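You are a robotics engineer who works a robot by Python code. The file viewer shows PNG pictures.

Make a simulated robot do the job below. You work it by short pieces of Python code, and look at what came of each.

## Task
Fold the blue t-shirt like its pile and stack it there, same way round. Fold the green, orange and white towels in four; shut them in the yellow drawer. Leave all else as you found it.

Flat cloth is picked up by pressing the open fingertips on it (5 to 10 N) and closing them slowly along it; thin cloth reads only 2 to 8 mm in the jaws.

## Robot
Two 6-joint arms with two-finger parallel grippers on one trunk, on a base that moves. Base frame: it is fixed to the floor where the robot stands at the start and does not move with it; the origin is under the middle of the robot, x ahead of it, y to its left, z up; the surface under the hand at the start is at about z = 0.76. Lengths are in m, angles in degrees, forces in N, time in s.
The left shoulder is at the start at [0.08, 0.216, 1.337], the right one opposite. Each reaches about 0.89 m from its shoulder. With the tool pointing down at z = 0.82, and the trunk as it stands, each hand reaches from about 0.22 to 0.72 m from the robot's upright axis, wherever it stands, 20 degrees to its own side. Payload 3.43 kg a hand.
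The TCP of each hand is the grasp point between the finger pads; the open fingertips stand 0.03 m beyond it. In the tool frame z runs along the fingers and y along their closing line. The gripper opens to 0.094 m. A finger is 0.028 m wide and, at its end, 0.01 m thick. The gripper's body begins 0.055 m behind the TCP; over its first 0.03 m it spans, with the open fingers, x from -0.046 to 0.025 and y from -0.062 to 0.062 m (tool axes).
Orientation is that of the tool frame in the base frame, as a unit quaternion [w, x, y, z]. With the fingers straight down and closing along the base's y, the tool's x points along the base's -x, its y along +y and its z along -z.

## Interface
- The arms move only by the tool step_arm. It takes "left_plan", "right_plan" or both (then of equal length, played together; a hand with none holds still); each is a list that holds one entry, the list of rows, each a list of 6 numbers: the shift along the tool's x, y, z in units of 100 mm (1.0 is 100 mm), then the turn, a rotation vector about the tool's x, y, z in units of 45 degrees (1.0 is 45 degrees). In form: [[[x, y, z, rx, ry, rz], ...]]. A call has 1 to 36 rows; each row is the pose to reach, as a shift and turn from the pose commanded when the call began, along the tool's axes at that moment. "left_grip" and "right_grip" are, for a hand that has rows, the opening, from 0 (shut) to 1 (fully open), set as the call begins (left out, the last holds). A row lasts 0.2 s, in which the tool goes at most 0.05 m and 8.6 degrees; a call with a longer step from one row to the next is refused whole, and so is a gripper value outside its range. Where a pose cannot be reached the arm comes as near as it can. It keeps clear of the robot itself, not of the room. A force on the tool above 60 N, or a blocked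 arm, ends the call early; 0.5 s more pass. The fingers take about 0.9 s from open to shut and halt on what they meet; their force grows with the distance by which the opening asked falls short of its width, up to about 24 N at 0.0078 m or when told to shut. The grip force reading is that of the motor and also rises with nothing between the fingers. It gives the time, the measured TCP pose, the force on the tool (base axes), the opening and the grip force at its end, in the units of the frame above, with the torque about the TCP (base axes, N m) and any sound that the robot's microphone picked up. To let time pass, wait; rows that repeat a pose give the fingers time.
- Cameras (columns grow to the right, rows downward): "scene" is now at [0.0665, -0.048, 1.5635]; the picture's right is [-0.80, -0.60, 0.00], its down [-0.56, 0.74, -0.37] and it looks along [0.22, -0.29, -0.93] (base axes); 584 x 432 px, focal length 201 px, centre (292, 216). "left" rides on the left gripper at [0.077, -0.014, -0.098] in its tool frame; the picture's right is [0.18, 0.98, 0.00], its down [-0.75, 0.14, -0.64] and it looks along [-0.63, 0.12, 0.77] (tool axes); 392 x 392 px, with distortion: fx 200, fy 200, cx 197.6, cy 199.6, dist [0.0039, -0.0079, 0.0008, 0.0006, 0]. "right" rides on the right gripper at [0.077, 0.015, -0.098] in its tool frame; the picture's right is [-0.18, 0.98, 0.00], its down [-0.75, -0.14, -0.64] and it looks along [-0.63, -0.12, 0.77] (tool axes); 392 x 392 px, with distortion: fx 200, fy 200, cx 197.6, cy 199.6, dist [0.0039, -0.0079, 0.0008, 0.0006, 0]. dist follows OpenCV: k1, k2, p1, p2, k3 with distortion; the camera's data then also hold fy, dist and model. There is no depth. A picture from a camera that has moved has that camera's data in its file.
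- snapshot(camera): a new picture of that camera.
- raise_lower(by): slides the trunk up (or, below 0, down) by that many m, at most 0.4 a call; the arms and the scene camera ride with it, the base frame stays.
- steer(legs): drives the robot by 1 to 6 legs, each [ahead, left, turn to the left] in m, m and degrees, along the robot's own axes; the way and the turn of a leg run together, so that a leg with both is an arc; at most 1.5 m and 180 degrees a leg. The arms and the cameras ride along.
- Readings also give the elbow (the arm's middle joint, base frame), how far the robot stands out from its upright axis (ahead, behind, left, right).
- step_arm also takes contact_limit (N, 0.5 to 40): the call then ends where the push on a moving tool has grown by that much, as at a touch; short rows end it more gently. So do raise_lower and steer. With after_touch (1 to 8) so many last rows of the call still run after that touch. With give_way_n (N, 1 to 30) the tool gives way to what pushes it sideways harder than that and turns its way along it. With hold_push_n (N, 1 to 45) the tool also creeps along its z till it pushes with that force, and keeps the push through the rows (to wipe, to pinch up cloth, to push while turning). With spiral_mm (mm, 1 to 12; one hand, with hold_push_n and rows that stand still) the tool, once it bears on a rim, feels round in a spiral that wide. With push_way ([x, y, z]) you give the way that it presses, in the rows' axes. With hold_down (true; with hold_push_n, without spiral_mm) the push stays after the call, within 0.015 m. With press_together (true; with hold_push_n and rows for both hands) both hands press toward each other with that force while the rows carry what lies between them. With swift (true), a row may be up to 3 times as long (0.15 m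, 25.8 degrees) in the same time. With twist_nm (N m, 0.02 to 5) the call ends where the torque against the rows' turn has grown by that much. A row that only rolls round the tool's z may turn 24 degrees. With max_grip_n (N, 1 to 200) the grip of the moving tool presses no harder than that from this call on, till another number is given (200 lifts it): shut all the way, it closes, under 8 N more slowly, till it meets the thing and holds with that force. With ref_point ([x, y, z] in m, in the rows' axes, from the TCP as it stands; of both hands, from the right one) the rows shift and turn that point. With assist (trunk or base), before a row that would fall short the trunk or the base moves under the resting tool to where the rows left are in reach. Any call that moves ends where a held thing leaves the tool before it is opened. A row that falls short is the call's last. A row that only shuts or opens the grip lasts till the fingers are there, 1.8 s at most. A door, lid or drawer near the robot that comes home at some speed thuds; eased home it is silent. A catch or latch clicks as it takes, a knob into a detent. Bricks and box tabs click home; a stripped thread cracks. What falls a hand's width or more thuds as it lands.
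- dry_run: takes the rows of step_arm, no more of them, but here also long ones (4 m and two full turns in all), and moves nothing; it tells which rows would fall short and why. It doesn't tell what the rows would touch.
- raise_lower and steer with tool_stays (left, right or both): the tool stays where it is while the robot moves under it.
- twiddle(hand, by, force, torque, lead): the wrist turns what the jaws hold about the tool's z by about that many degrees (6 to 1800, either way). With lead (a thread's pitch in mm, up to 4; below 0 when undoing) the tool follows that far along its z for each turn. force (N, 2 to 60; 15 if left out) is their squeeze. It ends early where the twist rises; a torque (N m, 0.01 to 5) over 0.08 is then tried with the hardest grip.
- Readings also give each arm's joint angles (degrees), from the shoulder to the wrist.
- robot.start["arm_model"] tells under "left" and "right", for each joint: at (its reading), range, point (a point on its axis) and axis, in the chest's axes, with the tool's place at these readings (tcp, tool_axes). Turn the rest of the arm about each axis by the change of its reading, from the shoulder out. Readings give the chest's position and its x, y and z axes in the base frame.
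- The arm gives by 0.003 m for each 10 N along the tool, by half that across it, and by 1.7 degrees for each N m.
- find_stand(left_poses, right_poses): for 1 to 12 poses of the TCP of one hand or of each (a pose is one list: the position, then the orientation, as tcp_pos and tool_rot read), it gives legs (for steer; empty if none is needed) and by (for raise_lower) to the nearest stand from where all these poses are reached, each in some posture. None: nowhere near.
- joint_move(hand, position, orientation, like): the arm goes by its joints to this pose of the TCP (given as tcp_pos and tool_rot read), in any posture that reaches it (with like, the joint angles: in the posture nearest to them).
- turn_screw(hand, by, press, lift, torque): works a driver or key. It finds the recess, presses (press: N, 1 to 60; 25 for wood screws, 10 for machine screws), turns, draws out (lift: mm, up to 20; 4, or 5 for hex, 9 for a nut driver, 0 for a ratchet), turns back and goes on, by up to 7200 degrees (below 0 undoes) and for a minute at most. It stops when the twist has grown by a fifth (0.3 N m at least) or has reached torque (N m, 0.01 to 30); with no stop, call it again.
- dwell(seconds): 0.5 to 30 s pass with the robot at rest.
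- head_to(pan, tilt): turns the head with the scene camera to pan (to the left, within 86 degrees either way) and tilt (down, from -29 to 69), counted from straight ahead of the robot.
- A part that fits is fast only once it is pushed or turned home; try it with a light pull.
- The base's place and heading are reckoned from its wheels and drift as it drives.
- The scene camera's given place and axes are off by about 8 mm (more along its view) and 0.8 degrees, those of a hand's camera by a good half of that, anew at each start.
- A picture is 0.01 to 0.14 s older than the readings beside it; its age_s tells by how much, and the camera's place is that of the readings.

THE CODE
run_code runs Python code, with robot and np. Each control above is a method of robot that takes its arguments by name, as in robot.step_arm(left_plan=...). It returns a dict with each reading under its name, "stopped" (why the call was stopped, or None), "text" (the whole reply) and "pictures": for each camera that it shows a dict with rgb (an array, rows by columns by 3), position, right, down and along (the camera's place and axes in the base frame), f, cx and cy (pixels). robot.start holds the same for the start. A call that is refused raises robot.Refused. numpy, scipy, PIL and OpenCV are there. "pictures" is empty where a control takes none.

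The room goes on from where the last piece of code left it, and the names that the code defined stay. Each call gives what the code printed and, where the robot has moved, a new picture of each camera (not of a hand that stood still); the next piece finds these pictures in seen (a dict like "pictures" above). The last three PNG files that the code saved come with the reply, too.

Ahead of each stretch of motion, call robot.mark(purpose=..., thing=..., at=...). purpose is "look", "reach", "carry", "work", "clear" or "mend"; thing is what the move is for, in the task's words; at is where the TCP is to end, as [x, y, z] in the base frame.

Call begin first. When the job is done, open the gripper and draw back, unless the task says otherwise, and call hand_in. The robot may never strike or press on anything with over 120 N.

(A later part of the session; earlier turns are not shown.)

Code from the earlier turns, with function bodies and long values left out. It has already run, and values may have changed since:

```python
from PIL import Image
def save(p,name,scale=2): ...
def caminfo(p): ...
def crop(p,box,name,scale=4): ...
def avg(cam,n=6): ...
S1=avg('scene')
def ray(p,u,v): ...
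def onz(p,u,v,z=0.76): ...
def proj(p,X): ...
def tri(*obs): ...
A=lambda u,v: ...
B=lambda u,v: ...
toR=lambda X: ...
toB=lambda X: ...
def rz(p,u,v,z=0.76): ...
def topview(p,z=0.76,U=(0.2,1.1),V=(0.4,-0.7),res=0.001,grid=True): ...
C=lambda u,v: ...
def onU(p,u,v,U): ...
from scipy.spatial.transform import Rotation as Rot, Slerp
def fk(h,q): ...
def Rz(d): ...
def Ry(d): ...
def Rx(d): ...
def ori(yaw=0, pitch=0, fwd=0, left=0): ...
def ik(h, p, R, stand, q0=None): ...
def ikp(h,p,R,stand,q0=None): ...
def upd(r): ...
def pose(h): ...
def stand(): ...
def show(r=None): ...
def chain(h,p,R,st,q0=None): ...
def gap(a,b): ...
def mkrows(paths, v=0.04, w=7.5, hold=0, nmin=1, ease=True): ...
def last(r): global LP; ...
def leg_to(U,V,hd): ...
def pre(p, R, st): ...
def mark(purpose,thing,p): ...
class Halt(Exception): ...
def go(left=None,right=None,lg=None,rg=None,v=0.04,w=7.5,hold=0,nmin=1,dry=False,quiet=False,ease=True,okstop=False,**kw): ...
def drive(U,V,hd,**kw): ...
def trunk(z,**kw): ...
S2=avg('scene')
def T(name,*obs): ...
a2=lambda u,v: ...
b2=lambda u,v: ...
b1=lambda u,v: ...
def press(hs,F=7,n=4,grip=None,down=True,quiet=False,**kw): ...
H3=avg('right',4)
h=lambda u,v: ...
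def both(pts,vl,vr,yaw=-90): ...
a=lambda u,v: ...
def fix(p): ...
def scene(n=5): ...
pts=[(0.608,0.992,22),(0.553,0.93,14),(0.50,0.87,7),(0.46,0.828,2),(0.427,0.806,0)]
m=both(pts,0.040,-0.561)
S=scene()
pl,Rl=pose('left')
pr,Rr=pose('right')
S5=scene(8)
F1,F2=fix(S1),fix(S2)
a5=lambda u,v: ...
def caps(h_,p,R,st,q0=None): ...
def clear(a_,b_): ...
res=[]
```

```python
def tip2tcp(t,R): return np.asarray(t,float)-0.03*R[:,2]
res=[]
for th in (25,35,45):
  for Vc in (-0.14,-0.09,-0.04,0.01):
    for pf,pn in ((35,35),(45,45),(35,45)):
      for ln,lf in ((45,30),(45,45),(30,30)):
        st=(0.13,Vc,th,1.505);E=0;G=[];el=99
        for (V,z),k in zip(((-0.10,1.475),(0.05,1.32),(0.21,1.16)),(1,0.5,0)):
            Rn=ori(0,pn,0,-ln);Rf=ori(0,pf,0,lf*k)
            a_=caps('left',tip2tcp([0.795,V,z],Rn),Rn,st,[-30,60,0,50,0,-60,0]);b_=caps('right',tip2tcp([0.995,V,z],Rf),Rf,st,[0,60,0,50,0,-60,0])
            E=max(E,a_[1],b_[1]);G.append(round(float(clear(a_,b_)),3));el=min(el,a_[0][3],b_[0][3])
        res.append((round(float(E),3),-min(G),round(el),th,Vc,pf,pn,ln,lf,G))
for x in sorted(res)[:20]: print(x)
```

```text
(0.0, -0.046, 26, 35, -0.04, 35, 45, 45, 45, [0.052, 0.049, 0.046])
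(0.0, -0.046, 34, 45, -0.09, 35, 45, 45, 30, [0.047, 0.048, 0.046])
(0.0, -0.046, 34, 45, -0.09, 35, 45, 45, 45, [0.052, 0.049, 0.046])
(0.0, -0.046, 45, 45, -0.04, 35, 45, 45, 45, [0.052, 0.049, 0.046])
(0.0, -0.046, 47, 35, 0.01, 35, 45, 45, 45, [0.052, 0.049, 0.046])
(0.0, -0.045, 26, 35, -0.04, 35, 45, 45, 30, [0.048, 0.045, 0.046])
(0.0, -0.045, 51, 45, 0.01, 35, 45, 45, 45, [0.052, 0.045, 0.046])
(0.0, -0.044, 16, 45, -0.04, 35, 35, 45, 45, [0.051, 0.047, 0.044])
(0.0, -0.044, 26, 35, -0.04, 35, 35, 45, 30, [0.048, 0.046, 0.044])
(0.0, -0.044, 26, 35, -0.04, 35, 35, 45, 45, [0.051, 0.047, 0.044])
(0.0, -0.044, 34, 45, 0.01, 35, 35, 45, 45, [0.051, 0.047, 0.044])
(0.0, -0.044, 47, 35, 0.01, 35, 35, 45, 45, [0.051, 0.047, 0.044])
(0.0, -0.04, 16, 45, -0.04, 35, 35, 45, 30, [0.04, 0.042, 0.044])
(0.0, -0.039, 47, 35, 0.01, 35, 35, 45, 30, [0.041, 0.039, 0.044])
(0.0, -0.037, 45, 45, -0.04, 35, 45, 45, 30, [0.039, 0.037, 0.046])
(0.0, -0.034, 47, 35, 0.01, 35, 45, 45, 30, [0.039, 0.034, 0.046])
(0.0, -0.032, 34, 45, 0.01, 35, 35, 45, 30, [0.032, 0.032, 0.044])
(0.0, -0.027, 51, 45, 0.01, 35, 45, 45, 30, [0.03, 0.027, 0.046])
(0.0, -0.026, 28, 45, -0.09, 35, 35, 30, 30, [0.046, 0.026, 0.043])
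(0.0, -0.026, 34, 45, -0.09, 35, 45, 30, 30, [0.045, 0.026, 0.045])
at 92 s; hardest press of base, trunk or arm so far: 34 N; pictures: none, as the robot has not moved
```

```python
res=[]
for th in (15,25,35):
  for Uc in (-0.2,-0.14,-0.08):
    for Vc in (-0.45,-0.38,-0.31,-0.24):
      for cz in (1.3,1.36):
        st=(Uc,Vc,th,cz);Rn=ori(0,38);Rf=ori(0,33)
        a_=caps('left',tip2tcp([0.45,-0.27,0.772],Rn),Rn,st,[-30,40,0,50,0,-60,0]);b_=caps('right',tip2tcp([0.655,-0.27,0.772],Rf),Rf,st,[0,40,0,50,0,-60,0])
        E=max(a_[1],b_[1]);G=[round(float(clear(a_,b_)),3)];el=min(a_[0][3],b_[0][3])
        if E>0.001: continue
        st=(Uc,Vc,th,1.505);Rn=ori(0,40,0,-45);Rf=ori(0,35,0,35)
        a_=caps('left',tip2tcp([0.45,-0.27,1.49],Rn),Rn,st,[-30,60,0,50,0,-60,0]);b_=caps('right',tip2tcp([0.655,-0.27,1.49],Rf),Rf,st,[0,60,0,50,0,-60,0])
        G.append(round(float(clear(a_,b_)),3))
        res.append((round(float(max(a_[1],b_[1])),3),-min(G),round(el),st[:3],cz,G,a_[0].round().tolist(),b_[0].round().tolist()))
for x in sorted(res)[:16]: print(x)
```

```text
(0.0, -0.051, 12, (-0.2, -0.31, 25), 1.3, [0.051, 0.053], [-32.0, 60.0, 0.0, 90.0, 28.0, -97.0, 42.0], [16.0, 69.0, 0.0, 76.0, 22.0, -100.0, 34.0])
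(0.0, -0.051, 43, (-0.14, -0.45, 35), 1.3, [0.051, 0.053], [-25.0, 59.0, 0.0, 95.0, 41.0, -104.0, 37.0], [12.0, 64.0, 0.0, 91.0, 13.0, -107.0, 43.0])
(0.0, -0.05, 24, (-0.14, -0.24, 15), 1.36, [0.05, 0.053], [-33.0, 54.0, 0.0, 110.0, 20.0, -108.0, 51.0], [10.0, 65.0, 0.0, 86.0, 26.0, -107.0, 34.0])
(0.0, -0.049, 41, (-0.14, -0.38, 35), 1.36, [0.049, 0.053], [-33.0, 58.0, 0.0, 96.0, 35.0, -103.0, 40.0], [20.0, 62.0, 0.0, 96.0, 19.0, -112.0, 41.0])
(0.0, -0.043, 37, (-0.14, -0.31, 25), 1.36, [0.043, 0.053], [-33.0, 56.0, 0.0, 105.0, 28.0, -106.0, 46.0], [15.0, 63.0, 0.0, 92.0, 22.0, -110.0, 38.0])
(0.0, -0.042, 30, (-0.2, -0.38, 35), 1.3, [0.042, 0.053], [-33.0, 64.0, 0.0, 80.0, 34.0, -94.0, 34.0], [21.0, 67.0, 0.0, 81.0, 19.0, -103.0, 37.0])
(0.0, -0.041, 42, (-0.14, -0.38, 25), 1.3, [0.041, 0.053], [-24.0, 55.0, 0.0, 106.0, 35.0, -108.0, 44.0], [7.0, 65.0, 0.0, 88.0, 16.0, -106.0, 41.0])
(0.0, -0.032, 37, (-0.14, -0.31, 15), 1.3, [0.032, 0.053], [-23.0, 53.0, 0.0, 113.0, 28.0, -111.0, 50.0], [2.0, 66.0, 0.0, 83.0, 20.0, -104.0, 37.0])
(0.0, -0.026, 59, (-0.14, -0.38, 35), 1.3, [0.026, 0.053], [-33.0, 58.0, 0.0, 96.0, 35.0, -103.0, 40.0], [20.0, 62.0, 0.0, 96.0, 19.0, -112.0, 41.0])
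(0.0, -0.021, 35, (-0.14, -0.31, 35), 1.36, [0.021, 0.053], [-41.0, 59.0, 0.0, 96.0, 28.0, -101.0, 43.0], [28.0, 61.0, 0.0, 100.0, 26.0, -115.0, 39.0])
(0.0, -0.015, 38, (-0.14, -0.24, 25), 1.36, [0.015, 0.053], [-41.0, 57.0, 0.0, 101.0, 21.0, -102.0, 48.0], [23.0, 62.0, 0.0, 94.0, 29.0, -113.0, 36.0])
(0.0, -0.012, 56, (-0.14, -0.31, 25), 1.3, [0.012, 0.053], [-33.0, 56.0, 0.0, 105.0, 28.0, -106.0, 46.0], [15.0, 63.0, 0.0, 92.0, 22.0, -110.0, 38.0])
(0.0, -0.008, 12, (-0.2, -0.31, 35), 1.3, [0.008, 0.053], [-41.0, 64.0, 0.0, 79.0, 28.0, -92.0, 38.0], [29.0, 66.0, 0.0, 85.0, 25.0, -106.0, 34.0])
(0.0, -0.007, 28, (-0.2, -0.24, 25), 1.3, [0.007, 0.053], [-39.0, 62.0, 0.0, 87.0, 22.0, -94.0, 44.0], [23.0, 68.0, 0.0, 78.0, 27.0, -103.0, 31.0])
(0.0, -0.001, 50, (-0.14, -0.24, 15), 1.3, [0.001, 0.053], [-33.0, 54.0, 0.0, 110.0, 20.0, -108.0, 51.0], [10.0, 65.0, 0.0, 86.0, 26.0, -107.0, 34.0])
(0.0, 0.001, 56, (-0.14, -0.31, 35), 1.3, [-0.001, 0.053], [-41.0, 59.0, 0.0, 96.0, 28.0, -101.0, 43.0], [28.0, 61.0, 0.0, 100.0, 26.0, -115.0, 39.0])
at 92 s; hardest press of base, trunk or arm so far: 34 N; pictures: none, as the robot has not moved
```

```python
mark('reach','blue t-shirt',[0.64,-0.27,0.80])
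drive(-0.15,-0.26,18)
upd(robot.head_to(pan=-10,tilt=50))
Rn=ori(0,38);Rf=ori(0,33)
go(left=[([0.30,-0.08,0.88],ori(-30,20)),(tip2tcp([0.455,-0.27,0.815],Rn),Rn)],right=[([0.50,-0.38,0.88],ori(-30,20)),(tip2tcp([0.657,-0.27,0.815],Rf),Rf)],lg=0.7,rg=0.7)
S=scene();Image.fromarray(topview(S,0.765,U=(0.2,0.85),V=(0.35,-0.75))).save('a.png')
```

```text
> hardest press of base, trunk or arm so far: 34 N
  > stops so far: 1, the hardest at 74 N
t 93.9 stand [-0.152 -0.261 18.379  1.335] out [0.42, 0.39, 0.38, 0.38]
l [0.116 0.115 0.86 ] z [ 0.04  0.02 -1.  ] y [0.95 0.31 0.05] F [-1.8  1.7  0.2] open 0.0307 gf 0.0 q [  11   -8    0  122    0 -111 -101]
r [ 0.303 -0.458  0.86 ] z [ 0.06  0.02 -1.  ] y [0.95 0.31 0.06] F [0.2 0.3 1.9] open 0.0307 gf 0.0 q [  22   -7    0  120    1 -110   68]
Traceback (most recent call last):
  File "code42", line 6, in <module>
    go(left=[([0.30,-0.08,0.88],ori(-30,20)),(tip2tcp([0.455,-0.27,0.815],Rn),Rn)],right=[([0.50,-0.38,0.88],ori(-30,20)),(tip2tcp([0.657,-0.27,0.815],Rf),Rf)],lg=0.7,rg=0.7)
    ~~^^^^^^^^^^^^^^^^^^^^^^^^^^^^^^^^^^^^^^^^^^^^^^^^^^^^^^^^^^^^^^^^^^^^^^^^^^^^^^^^^^^^^^^^^^^^^^^^^^^^^^^^^^^^^^^^^^^^^^^^^^^^^^^^^^^^^^^^^^^^^^^^^^^^^^^^^^^^^^^^^^^^^^^^
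  File "code9", line 10, in go
    if 'fall short' in d['text'] and 'assist' not in kw: raise Halt(d['text'])
                                                         ^^^^^^^^^^^^^^^^^^^^^
Halt: left hand would fall short: row 14 (row 14: the arm would meet the other arm; short by 0.013 m and 2.0 degrees; another posture of the arm reaches the last pose; with assist the robot looks for a place from which the rows are in reach)
right hand would fall short: row 14 (row 14: the arm would meet the other arm; short by 0.004 m and 1.0 degrees; another posture of the arm reaches the last pose; with assist the robot looks for a place from which the rows are in reach)
at 95 s; hardest press of base, trunk or arm so far: 34 N; pictures: scene, right, left
```

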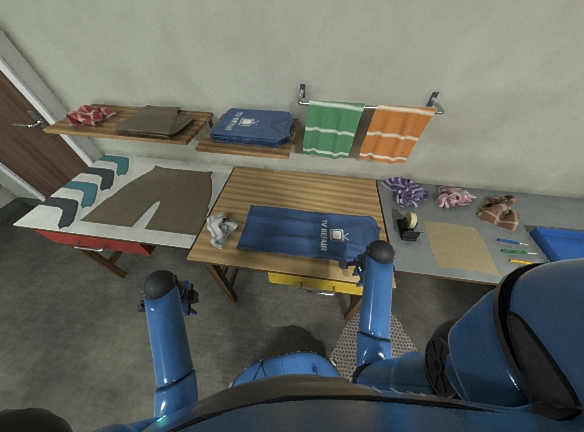

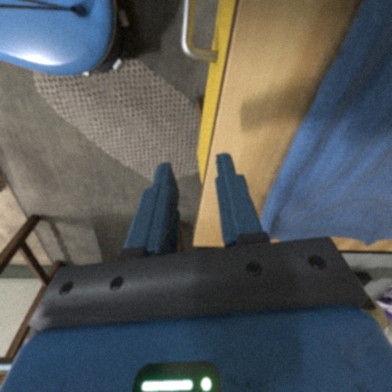

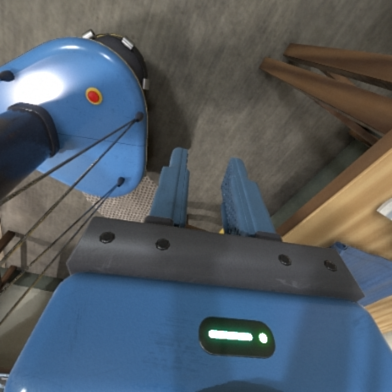

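```python
S=scene();Image.fromarray(topview(S,0.765,U=(0.2,0.85),V=(0.35,-0.75))).save('a.png')
for un,uf,pn,pf,yn,yf in [(0.447,0.662,40,30,0,0),(0.447,0.662,45,25,0,0),(0.447,0.662,40,30,-10,8),(0.447,0.662,30,20,0,0),(0.447,0.662,20,15,0,0),(0.447,0.662,45,35,-10,10)]:
    Rn=ori(yn,pn);Rf=ori(yf,pf);print(un,uf,pn,pf,yn,yf)
    go(left=[([0.30,-0.08,0.88],ori(-30,20)),(tip2tcp([un,-0.27,0.81],Rn),Rn),(tip2tcp([un,-0.27,0.772],Rn),Rn)],right=[([0.50,-0.38,0.88],ori(-30,20)),(tip2tcp([uf,-0.27,0.81],Rf),Rf),(tip2tcp([uf,-0.27,0.772],Rf),Rf)],dry=True)
```

```text
0.447 0.662 40 30 0 0
16 rows: every row is in reach
0.447 0.662 45 25 0 0
16 rows: right hand would fall short: row 16 (row 16: the arm is stretched; short by 0.012 m and 0.0 degrees; the last pose is in reach with the trunk moved by -0.15 m; with assist the robot looks for a place from which the rows are in reach)
0.447 0.662 40 30 -10 8
16 rows: every row is in reach
0.447 0.662 30 20 0 0
16 rows: right hand would fall short: row 15, 16 (row 15: the arm is stretched; short by 0.016 m and 1.0 degrees; the last pose is in reach with the trunk moved by -0.05 m; with assist the robot looks for a place from which the rows are in reach)
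0.447 0.662 20 15 0 0
16 rows: right hand would fall short: row 14, 15, 16 (row 14: the arm is stretched; short by 0.011 m and 2.0 degrees; the last pose is in reach with the trunk moved by -0.1 m; with assist the robot looks for a place from which the rows are in reach)
0.447 0.662 45 35 -10 10
16 rows: every row is in reach
at 95 s; hardest press of base, trunk or arm so far: 34 N; pictures: scene, a.png
```

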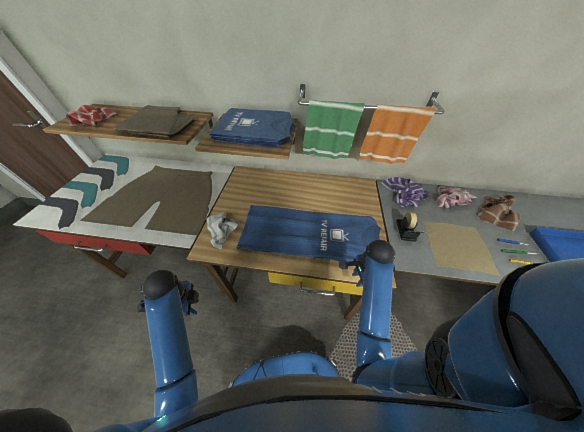

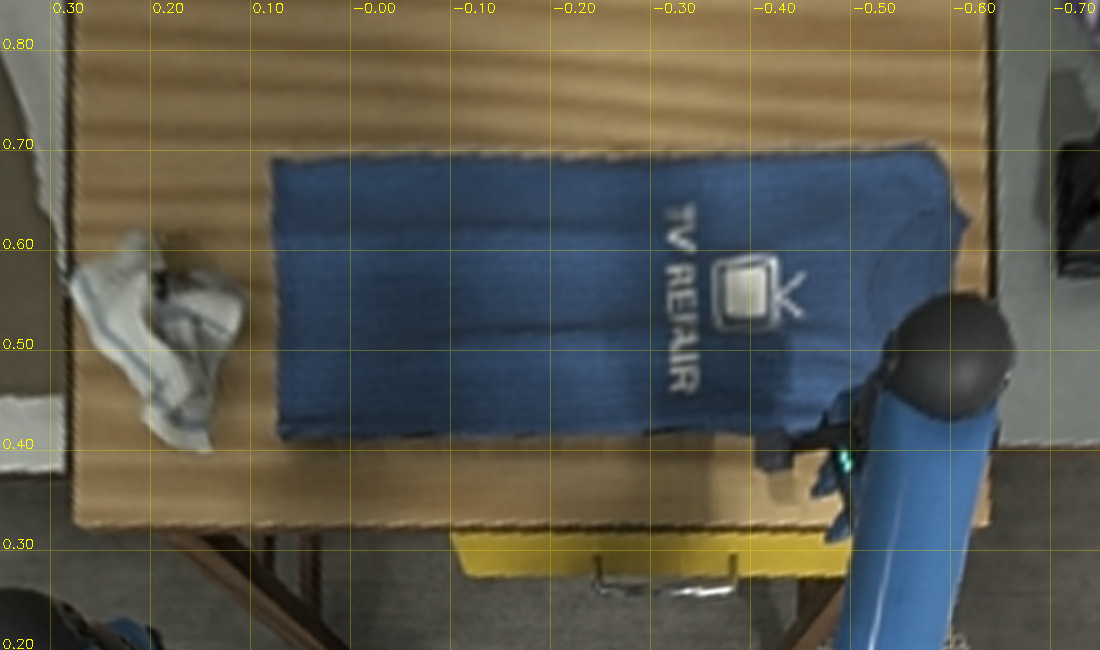

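```python
Rn=ori(-4,40);Rf=ori(4,32);VM=-0.261
mark('reach','blue t-shirt',[0.65,VM,0.80])
go(left=[([0.30,-0.08,0.88],ori(-30,20)),(tip2tcp([0.452,VM,0.81],Rn),Rn),(tip2tcp([0.452,VM,0.781],Rn),Rn)],right=[([0.50,-0.38,0.88],ori(-30,20)),(tip2tcp([0.667,VM,0.81],Rf),Rf),(tip2tcp([0.667,VM,0.781],Rf),Rf)],lg=0.7,rg=0.7)
S=scene();Image.fromarray(topview(S,0.765,U=(0.2,0.85),V=(0.35,-0.75))).save('a.png')
```

```text
> left joints allow a turn about the tool's z of: [200.0, -140.0]
  > right joints allow a turn about the tool's z of: [150.0, -190.0]
  > hardest press of base, trunk or arm so far: 34 N
  > stops so far: 1, the hardest at 74 N
t 99.2 stand [-0.151 -0.261 18.379  1.335] out [0.8, 0.39, 0.36, 0.37]
l [ 0.433 -0.259  0.804] z [ 0.64 -0.04 -0.77] y [0.07 1.   0.  ] F [-0.8 -1.1  0.1] open 0.0658 gf 0.1 q [-45  24   0  62 -18 -50  29]
r [ 0.651 -0.263  0.806] z [ 0.53  0.03 -0.85] y [-0.07  1.   -0.  ] F [-0.2  0.3  1. ] open 0.0658 gf 0.0 q [  1  45   0  29 -11 -43  19]
at 99 s; hardest press of base, trunk or arm so far: 34 N; pictures: scene, right, left, a.png
```

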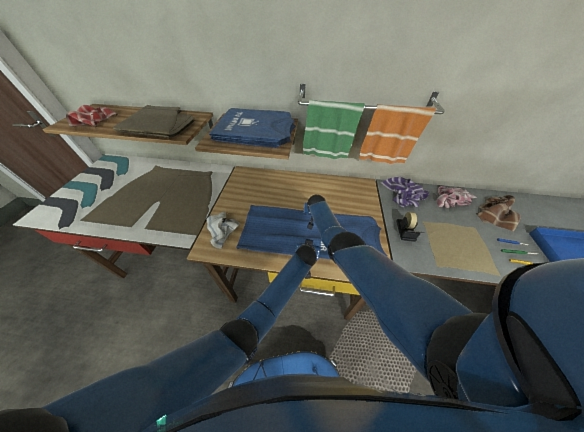

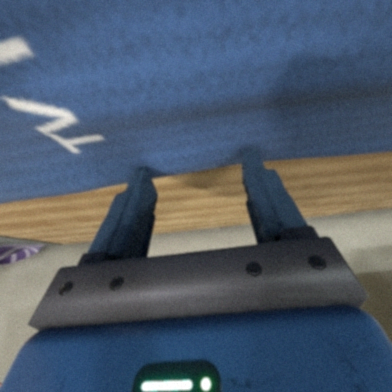

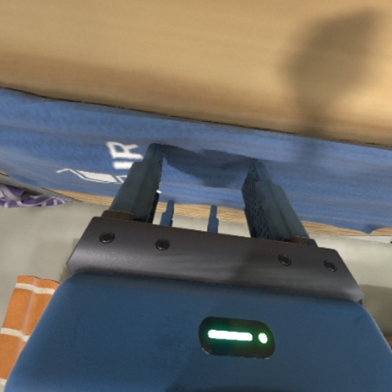

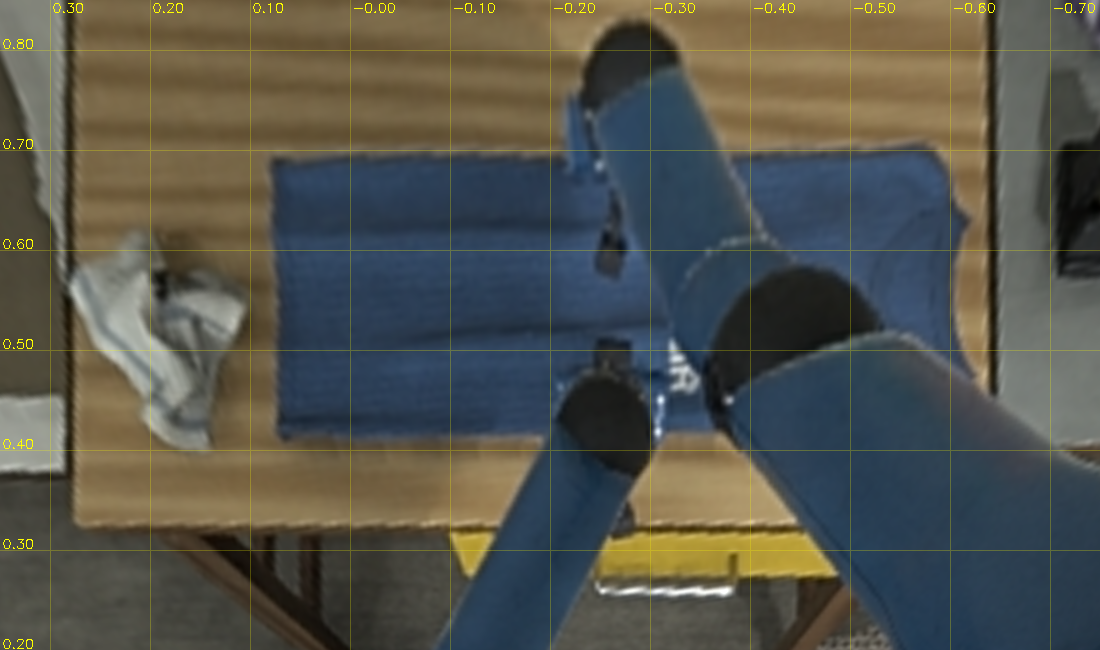

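```python
pw=[np.sin(np.radians(36)),0,np.cos(np.radians(36))]
print(pose('left')[1]@pw,pose('right')[1]@pw)
press(['left','right'],8,6,down=False,push_way=pw)
press(['left','right'],8,8,grip=0.0,down=False,push_way=pw)
```

```text
[ 0.0646 -0.0028 -0.9979] [-0.0734 -0.0094 -0.9973]
  > left joints allow a turn about the tool's z of: [200.0, -140.0]
  > right joints allow a turn about the tool's z of: [150.0, -190.0]
  > hardest press of base, trunk or arm so far: 34 N
  > stops so far: 1, the hardest at 74 N
t 100.7 stand [-0.152 -0.261 18.379  1.336] out [0.8, 0.39, 0.36, 0.37]
l [ 0.433 -0.26   0.796] z [ 0.64 -0.04 -0.77] y [0.07 1.   0.  ] F [-2.   0.1  6.8] open 0.0658 gf 0.1 q [-45  25   0  60 -19 -48  30]
r [ 0.65  -0.262  0.798] z [ 0.53  0.03 -0.85] y [-0.07  1.   -0.  ] F [ 0.9 -0.4  4.2] open 0.0658 gf 0.0 q [  1  48   0  22 -12 -39  21]
  > left joints allow a turn about the tool's z of: [200.0, -140.0]
  > right joints allow a turn about the tool's z of: [150.0, -190.0]
  > hardest press of base, trunk or arm so far: 34 N
  > stops so far: 1, the hardest at 74 N
t 107.2 stand [-0.154 -0.261 18.373  1.335] out [0.79, 0.39, 0.36, 0.37]
l [ 0.434 -0.26   0.796] z [ 0.65 -0.05 -0.76] y [ 0.07  1.   -0.  ] F [-1.6 -0.5  7.8] open 0.0069 gf 13.2 q [-45  25   0  59 -20 -47  31]
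r [ 0.65  -0.262  0.797] z [ 0.53  0.04 -0.85] y [-0.07  1.    0.  ] F [ 0.1 -1.8  8.8] open 0.0086 gf 17.2 q [  1  49   0  18 -12 -36  21]
at 107 s; hardest press of base, trunk or arm so far: 34 N; pictures: scene, right, left
```

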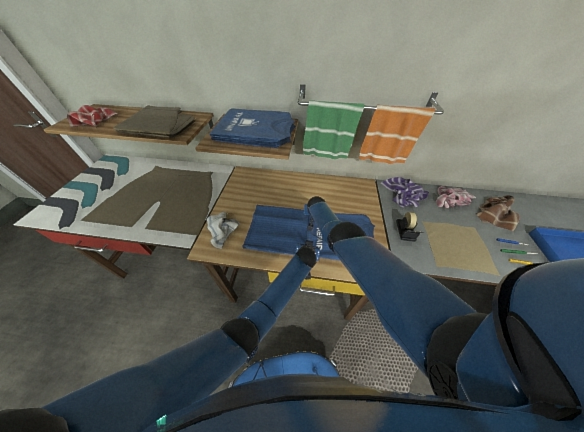

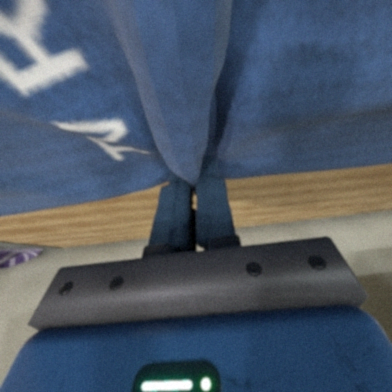

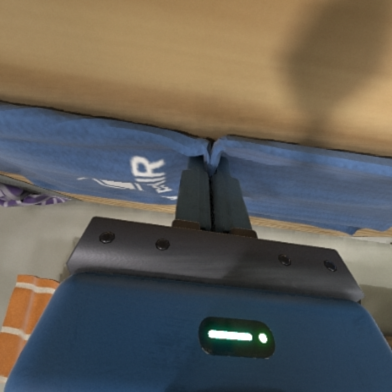

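```python
def tip(h_): p,R=pose(h_);return p+0.03*R[:,2]
tn,tf=tip('left'),tip('right');print(tn,tf)
mark('carry','blue t-shirt',[0.98,0.21,1.18])
def pair(u,v,z,ln,lf,pn=40,pf=33,sep=0.215):
    Rn=ori(-4,pn,0,-ln);Rf=ori(4,pf,0,lf)
    return (tip2tcp([u,v,z],Rn),Rn),(tip2tcp([u+sep,v,z],Rf),Rf)
def gop(lst,**kw):
    P=[pair(*x) for x in lst];return go(left=[p[0] for p in P],right=[p[1] for p in P],**kw)
gop([(0.452,VM,0.82,4,3),(0.45,VM,0.95,22,16),(0.45,VM,1.12,38,28),(0.45,VM,1.32,42,32)],v=0.03)
S=scene();crop(S,(170,70,450,330),'a.png',4)
```

```text
[ 0.4532 -0.2618  0.7729] [ 0.6664 -0.261   0.7717]
  > left joints allow a turn about the tool's z of: [210.0, -120.0]
  > right joints allow a turn about the tool's z of: [140.0, -200.0]
  > hardest press of base, trunk or arm so far: 34 N
  > stops so far: 1, the hardest at 74 N
t 112.3 stand [-0.151 -0.261 18.379  1.335] out [0.79, 0.39, 0.36, 0.37]
l [ 0.437 -0.246  1.331] z [ 0.63 -0.54 -0.55] y [ 0.06  0.74 -0.66] F [-0.3 -3.  -0.9] open 0.0064 gf 11.9 q [ -31   55    0  105   24 -105   43]
r [ 0.65  -0.274  1.336] z [ 0.54  0.47 -0.69] y [-0.06  0.85  0.53] F [ 0.2  0.4 -0.3] open 0.0077 gf 15.5 q [  11   67    0   80   25 -105   29]
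at 113 s; hardest press of base, trunk or arm so far: 34 N; pictures: scene, right, left, a.png
```

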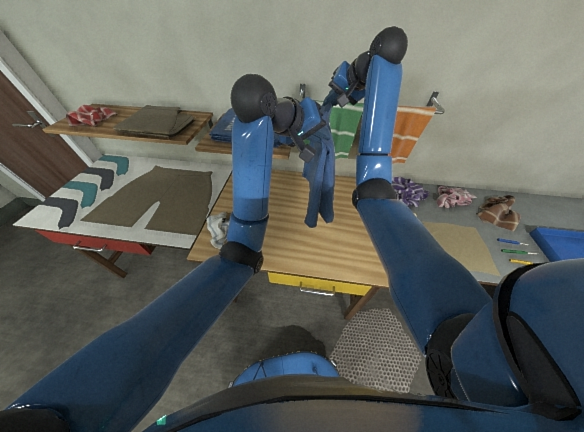

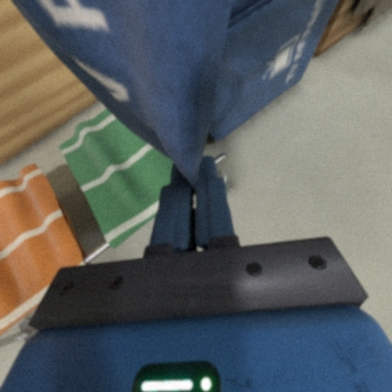

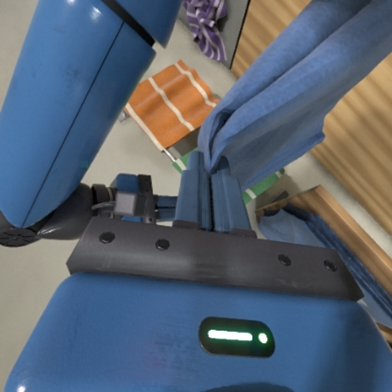

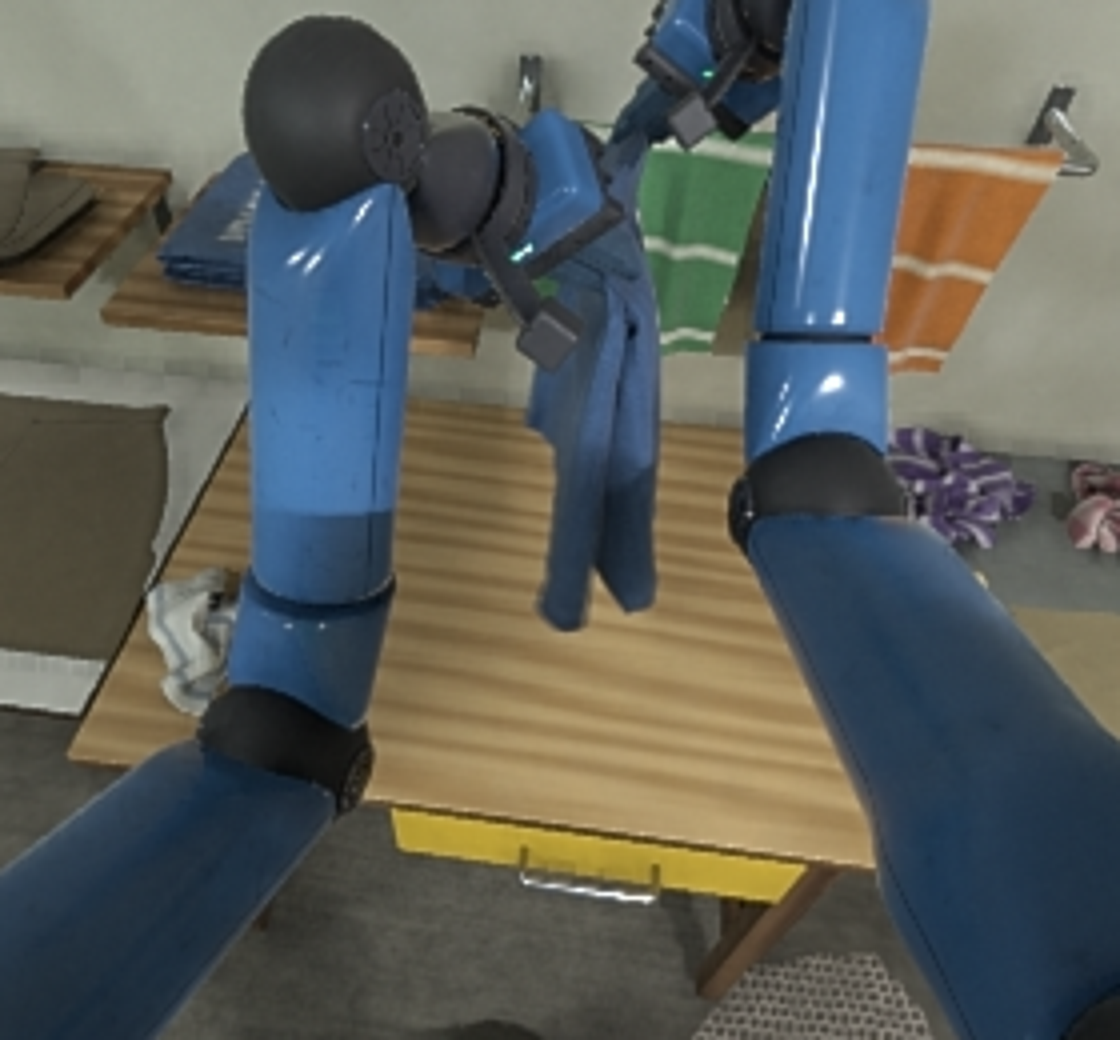

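```python
c=lambda u,v:(170+u/4,70+v/4)
for U in (0.41,0.43): print(U,'hem near',onU(S,*c(565,630),U),'shoulder near',onU(S,*c(635,612),U))
print('hem far',onU(S,*c(530,425),0.69))
HL=avg('left',4);HR=avg('right',4)
T('hem far corner',(S,*c(528,422)),(HL,325,140))
save(HL,'a.png',2.5);save(HR,'b.png',2.5)
trunk(1.505)
```

```text
0.41 hem near [ 0.41   -0.2629  0.9927] shoulder near [ 0.41   -0.3212  1.0305]
0.43 hem near [ 0.43   -0.2635  0.9662] shoulder near [ 0.43   -0.3244  1.0057]
hem far [ 0.69   -0.2005  0.9992]
hem far corner [ 0.59  -0.201  1.085] [0.0038, 0.0038]
  > hardest press of base, trunk or arm so far: 34 N
  > stops so far: 1, the hardest at 74 N
t 117.6 stand [-0.151 -0.261 18.379  1.505] out [0.79, 0.39, 0.36, 0.37]
l [ 0.436 -0.246  1.5  ] z [ 0.63 -0.54 -0.55] y [ 0.06  0.74 -0.67] F [-0.3 -0.8 -1.6] open 0.0064 gf 11.7 q [ -31   55    0  105   24 -105   43]
r [ 0.65  -0.274  1.505] z [ 0.54  0.47 -0.7 ] y [-0.06  0.85  0.53] F [-0.   0.8  0.1] open 0.0077 gf 15.6 q [  11   67    0   80   25 -106   29]
at 118 s; hardest press of base, trunk or arm so far: 34 N; pictures: scene, right, left, a.png, b.png
```

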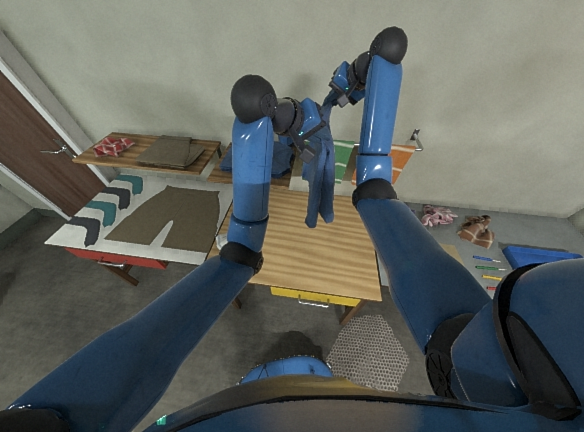

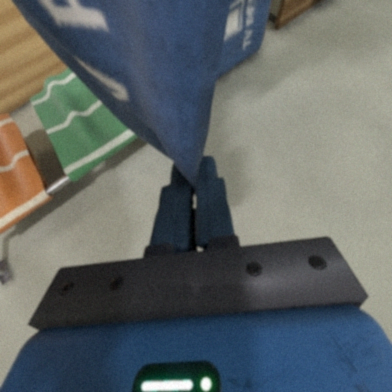

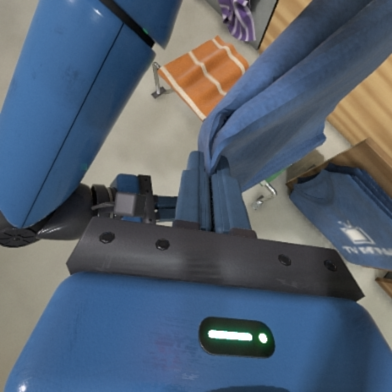

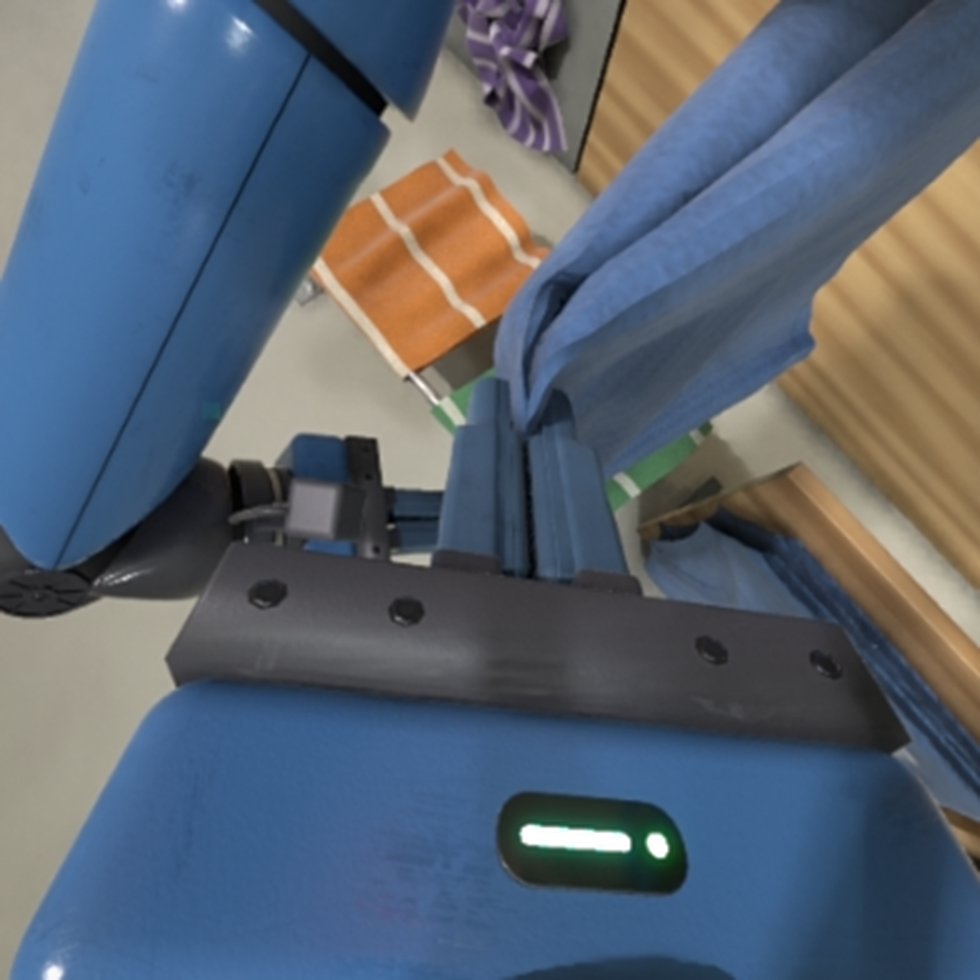

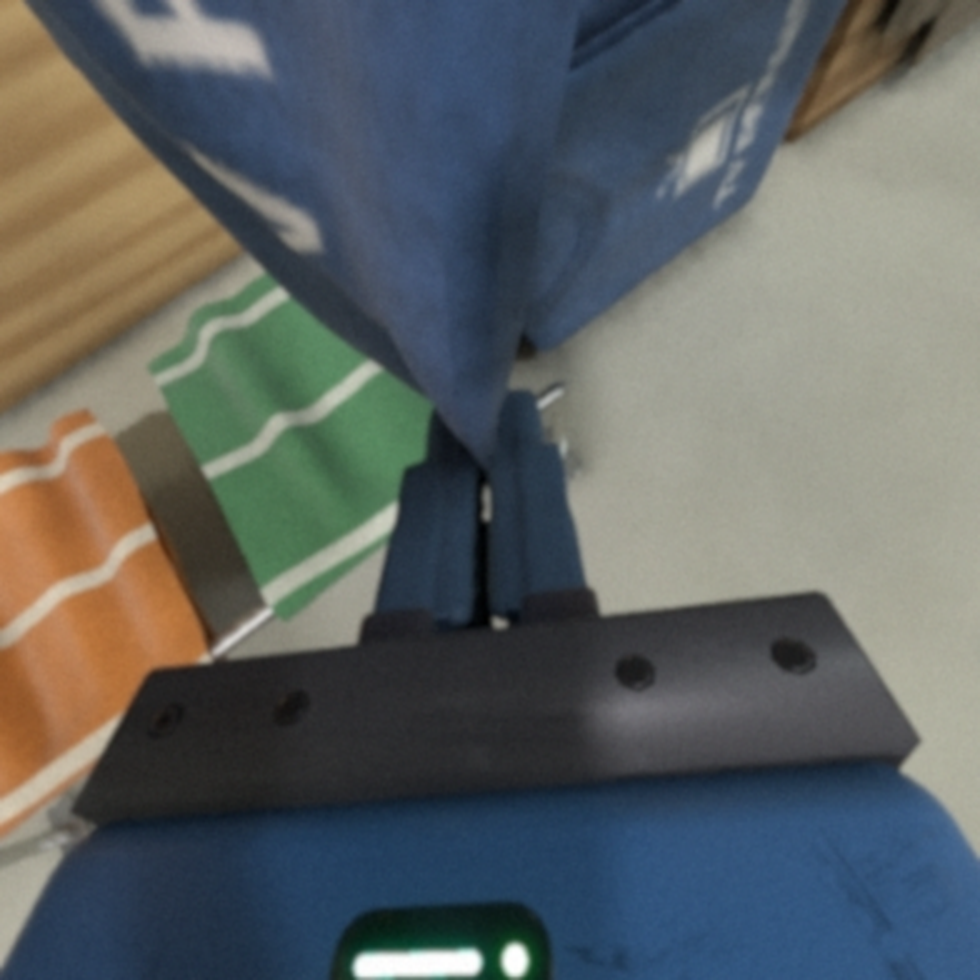

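```python
HL2=avg('left',4);HR2=avg('right',4)
crop(HL2,(250,130,392,290),'a.png',7);crop(HR,(190,0,360,160),'b.png',6)
```

```text
at 120 s; hardest press of base, trunk or arm so far: 34 N; pictures: a.png, b.png
```

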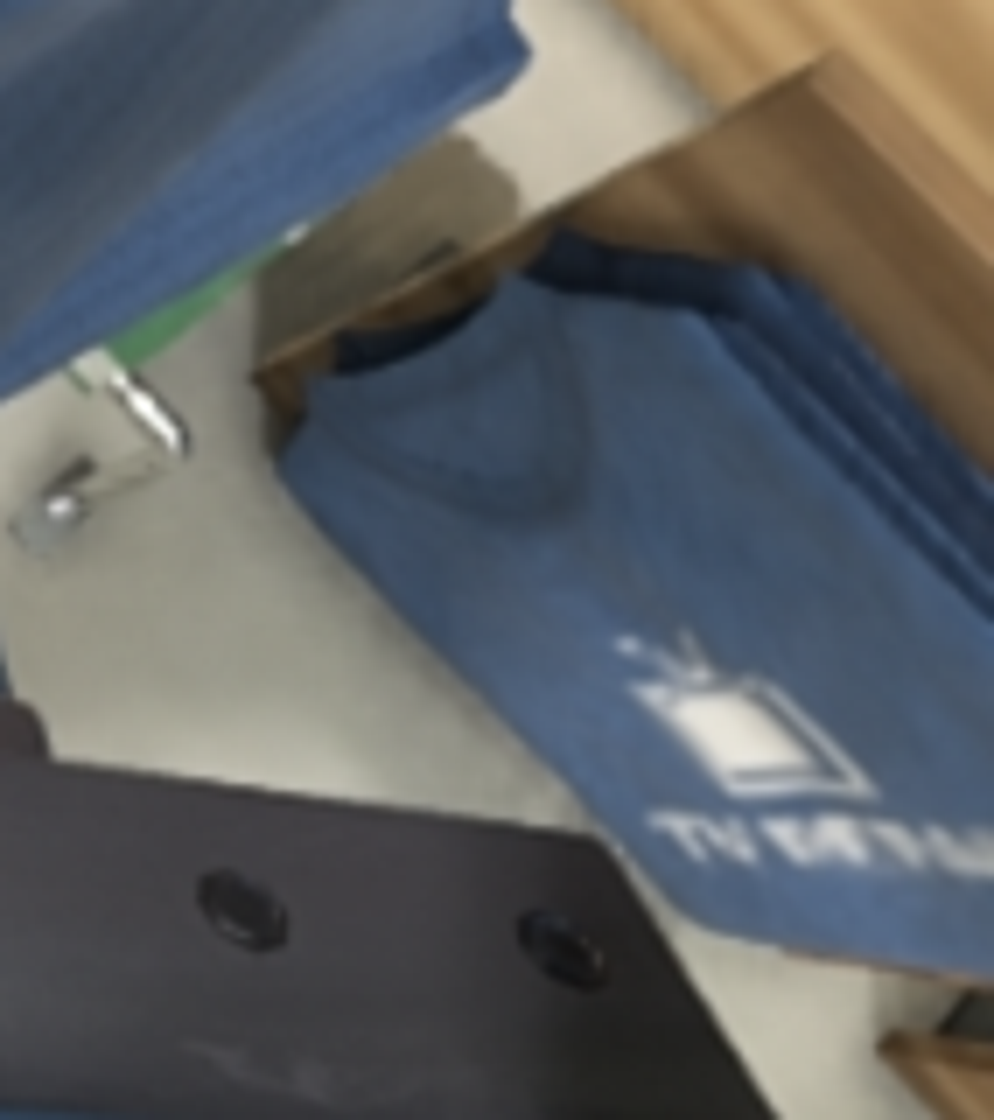

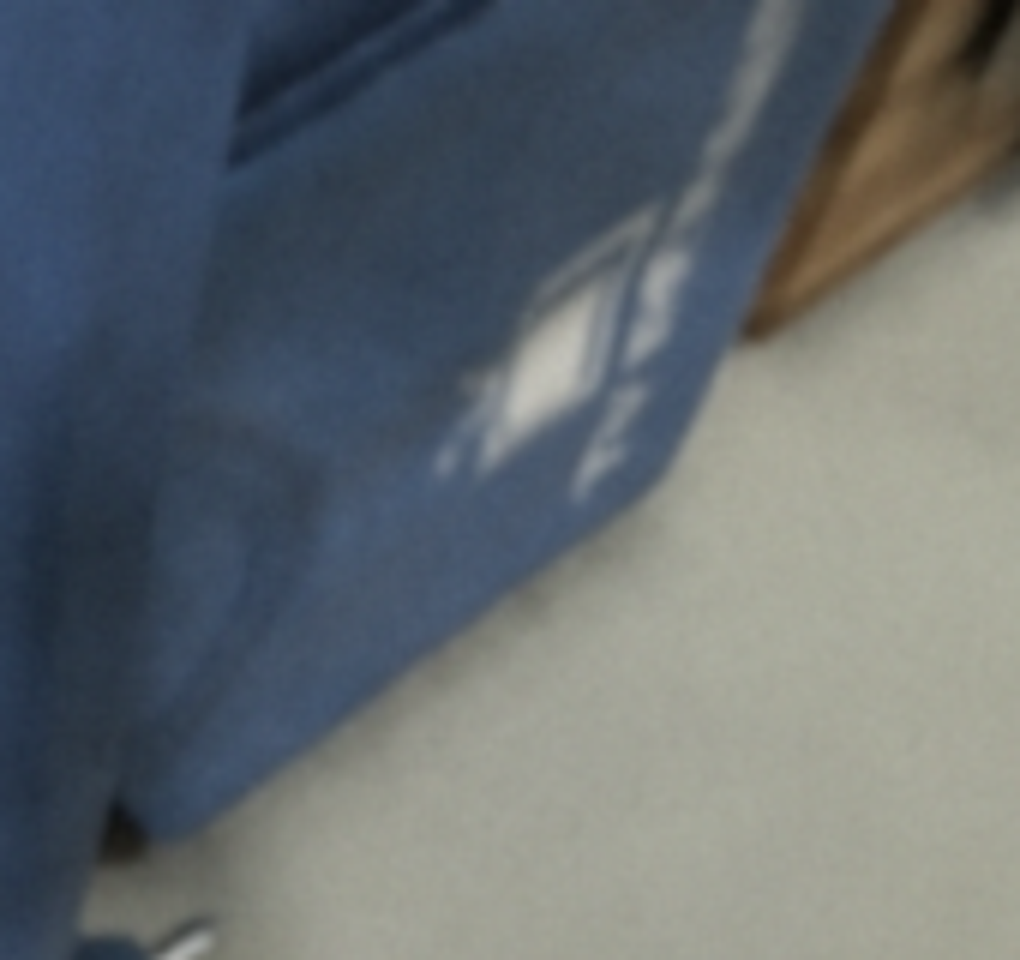

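```python
l=lambda u,v:(250+u/7-0.5,130+v/7-0.5);rr=lambda u,v:(190+u/6-0.5,v/6-0.5)
T('tv corner',(HL2,*l(876,797)),(HR,*rr(660,205)),(F1,*B(420,311)),(F2,*a2(458,452)))
T('tv corner hands',(HL2,*l(876,797)),(HR,*rr(660,205)))
T('tv ant',(HL2,*l(626,645)),(HR,*rr(447,462)),(F1,*B(606,254)),(F2,*a2(634,406)))
T('far fold',(HL2,*l(700,925)),(HR,*rr(662,480)),(F1,*B(285,130)),(F2,*a2(372,298)))
T('far shoulder',(HL2,*l(277,468)),(HR,*rr(165,845)),(F1,*B(870,138)),(F2,*a2(882,305)))
T('near shoulder',(HL2,*l(690,312)),(F1,*B(908,445)),(F2,*a2(878,572)))
T('shelf FR',(HL2,*l(812,66)),(F1,*B(1015,598)),(H3,*h(682,208)))
T('shelf BR',(HL2,*l(256,378)),(F1,*B(943,188)),(H3,*h(738,408)))
T('rail L',(HL2,*l(183,445)),(HR,*rr(208,930)),(F1,*b1(135,203)),(H3,*h(742,585)))
T('plate L',(HL2,*l(55,510)),(F1,*b1(110,110)),(H3,*h(745,555)))
```

```text
tv corner [0.828 0.116 1.146] [0.0084, 0.0075, 0.0034, 0.0056]
tv corner hands [0.852 0.143 1.123] [0.0013, 0.0013]
tv ant [0.874 0.033 1.148] [0.0079, 0.007, 0.004, 0.0048]
far fold [0.984 0.199 1.151] [0.011, 0.0101, 0.006, 0.0087]
far shoulder [ 0.976 -0.098  1.154] [0.0095, 0.0089, 0.0052, 0.0069]
near shoulder [ 0.707 -0.094  1.165] [0.003, 0.0014, 0.0022]
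shelf FR [ 0.662 -0.136  1.119] [0.0022, 0.0049, 0.003]
shelf BR [ 1.003 -0.137  1.108] [0.0123, 0.0109, 0.011]
rail L [ 0.876 -0.153  1.233] [0.0087, 0.0019, 0.0097, 0.004]
plate L [ 1.027 -0.155  1.229] [0.0131, 0.0111, 0.0086]
at 120 s; hardest press of base, trunk or arm so far: 34 N; pictures: none, as the robot has not moved
```

```python
mark('carry','blue t-shirt',[0.98,0.21,1.18])
upd(robot.head_to(pan=-25,tilt=42))
drive(0.12,-0.025,35)
print(tip('left'),tip('right'))
S=scene();save(S,'a.png',2)
```

```text
> hardest press of base, trunk or arm so far: 34 N
  > stops so far: 1, the hardest at 74 N
t 125.6 stand [ 0.126 -0.024 35.563  1.505] out [0.79, 0.38, 0.37, 0.37]
l [0.683 0.165 1.501] z [ 0.77 -0.33 -0.55] y [-0.16  0.73 -0.66] F [-1.3 -0.5 -2.3] open 0.0064 gf 11.5 q [ -31   55    0  105   24 -105   43]
r [0.895 0.2   1.506] z [ 0.38  0.61 -0.69] y [-0.31  0.79  0.53] F [ 0.7 -0.4  0. ] open 0.0077 gf 15.4 q [  11   67    0   80   25 -106   29]
[0.7057 0.1546 1.4842] [0.9066 0.2185 1.4853]
at 127 s; hardest press of base, trunk or arm so far: 34 N; pictures: scene, right, left, a.png
```

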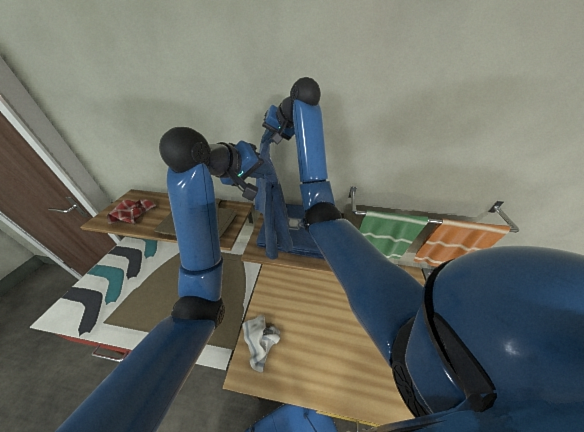

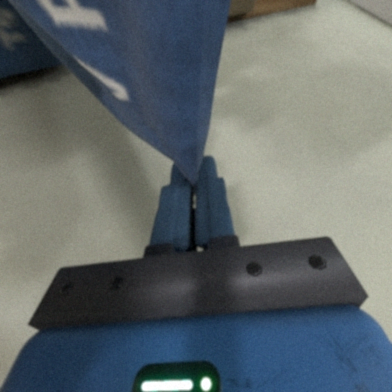

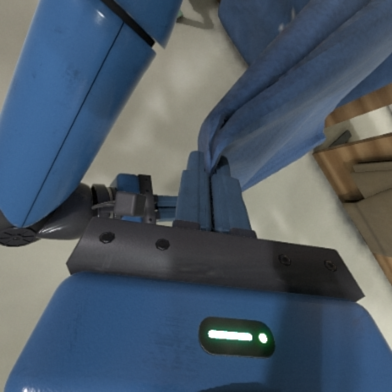

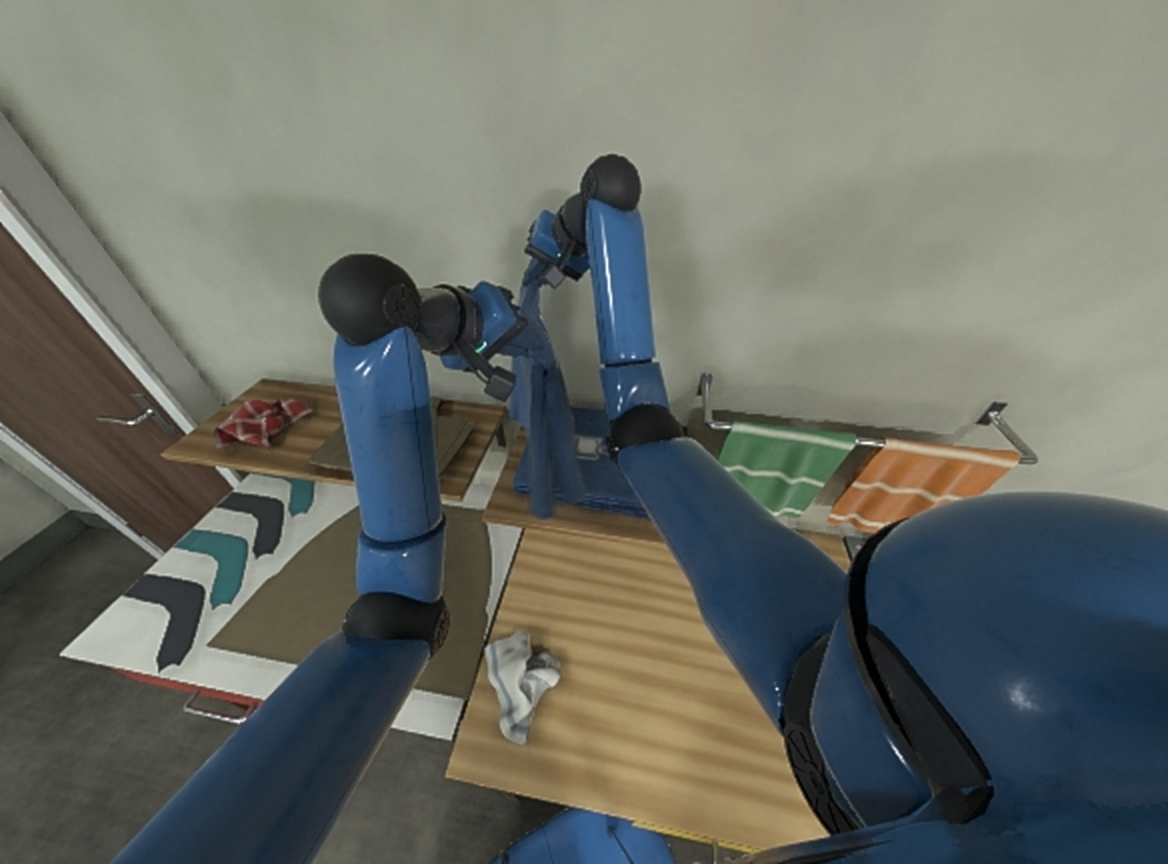

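```python
def pair(u,vn,vf,z,ln,lf,pn=40,pf=35,sep=0.213):
    Rn=ori(-4,pn,0,-ln);Rf=ori(4,pf,0,lf)
    return (tip2tcp([u,vn,z],Rn),Rn),(tip2tcp([u+np.sqrt(sep**2-(vn-vf)**2),vf,z],Rf),Rf)
start=[(0.76,0.05,0.07,1.505,42,30),(0.785,-0.08,-0.10,1.50,42,28)]
gop(start,dry=True)
gop(start,v=0.025)
S=scene();crop(S,(210,80,440,290),'a.png',5)
```

```text
10 rows: every row is in reach
  > left joints allow a turn about the tool's z of: [200.0, -130.0]
  > right joints allow a turn about the tool's z of: [150.0, -190.0]
  > hardest press of base, trunk or arm so far: 34 N
  > stops so far: 1, the hardest at 74 N
t 130.8 stand [ 0.127 -0.022 35.568  1.505] out [0.68, 0.38, 0.37, 0.62]
l [ 0.766 -0.062  1.516] z [ 0.64 -0.54 -0.54] y [ 0.07  0.74 -0.67] F [ 1.3 -1.1 -0.4] open 0.0064 gf 12.1 q [-50  69   0  70  21 -85  36]
r [ 0.981 -0.111  1.521] z [ 0.57  0.42 -0.7 ] y [-0.07  0.88  0.47] F [0.  0.4 0.6] open 0.0077 gf 15.1 q [  40   69    0   80   30 -109   20]
at 132 s; hardest press of base, trunk or arm so far: 34 N; pictures: scene, right, left, a.png
```

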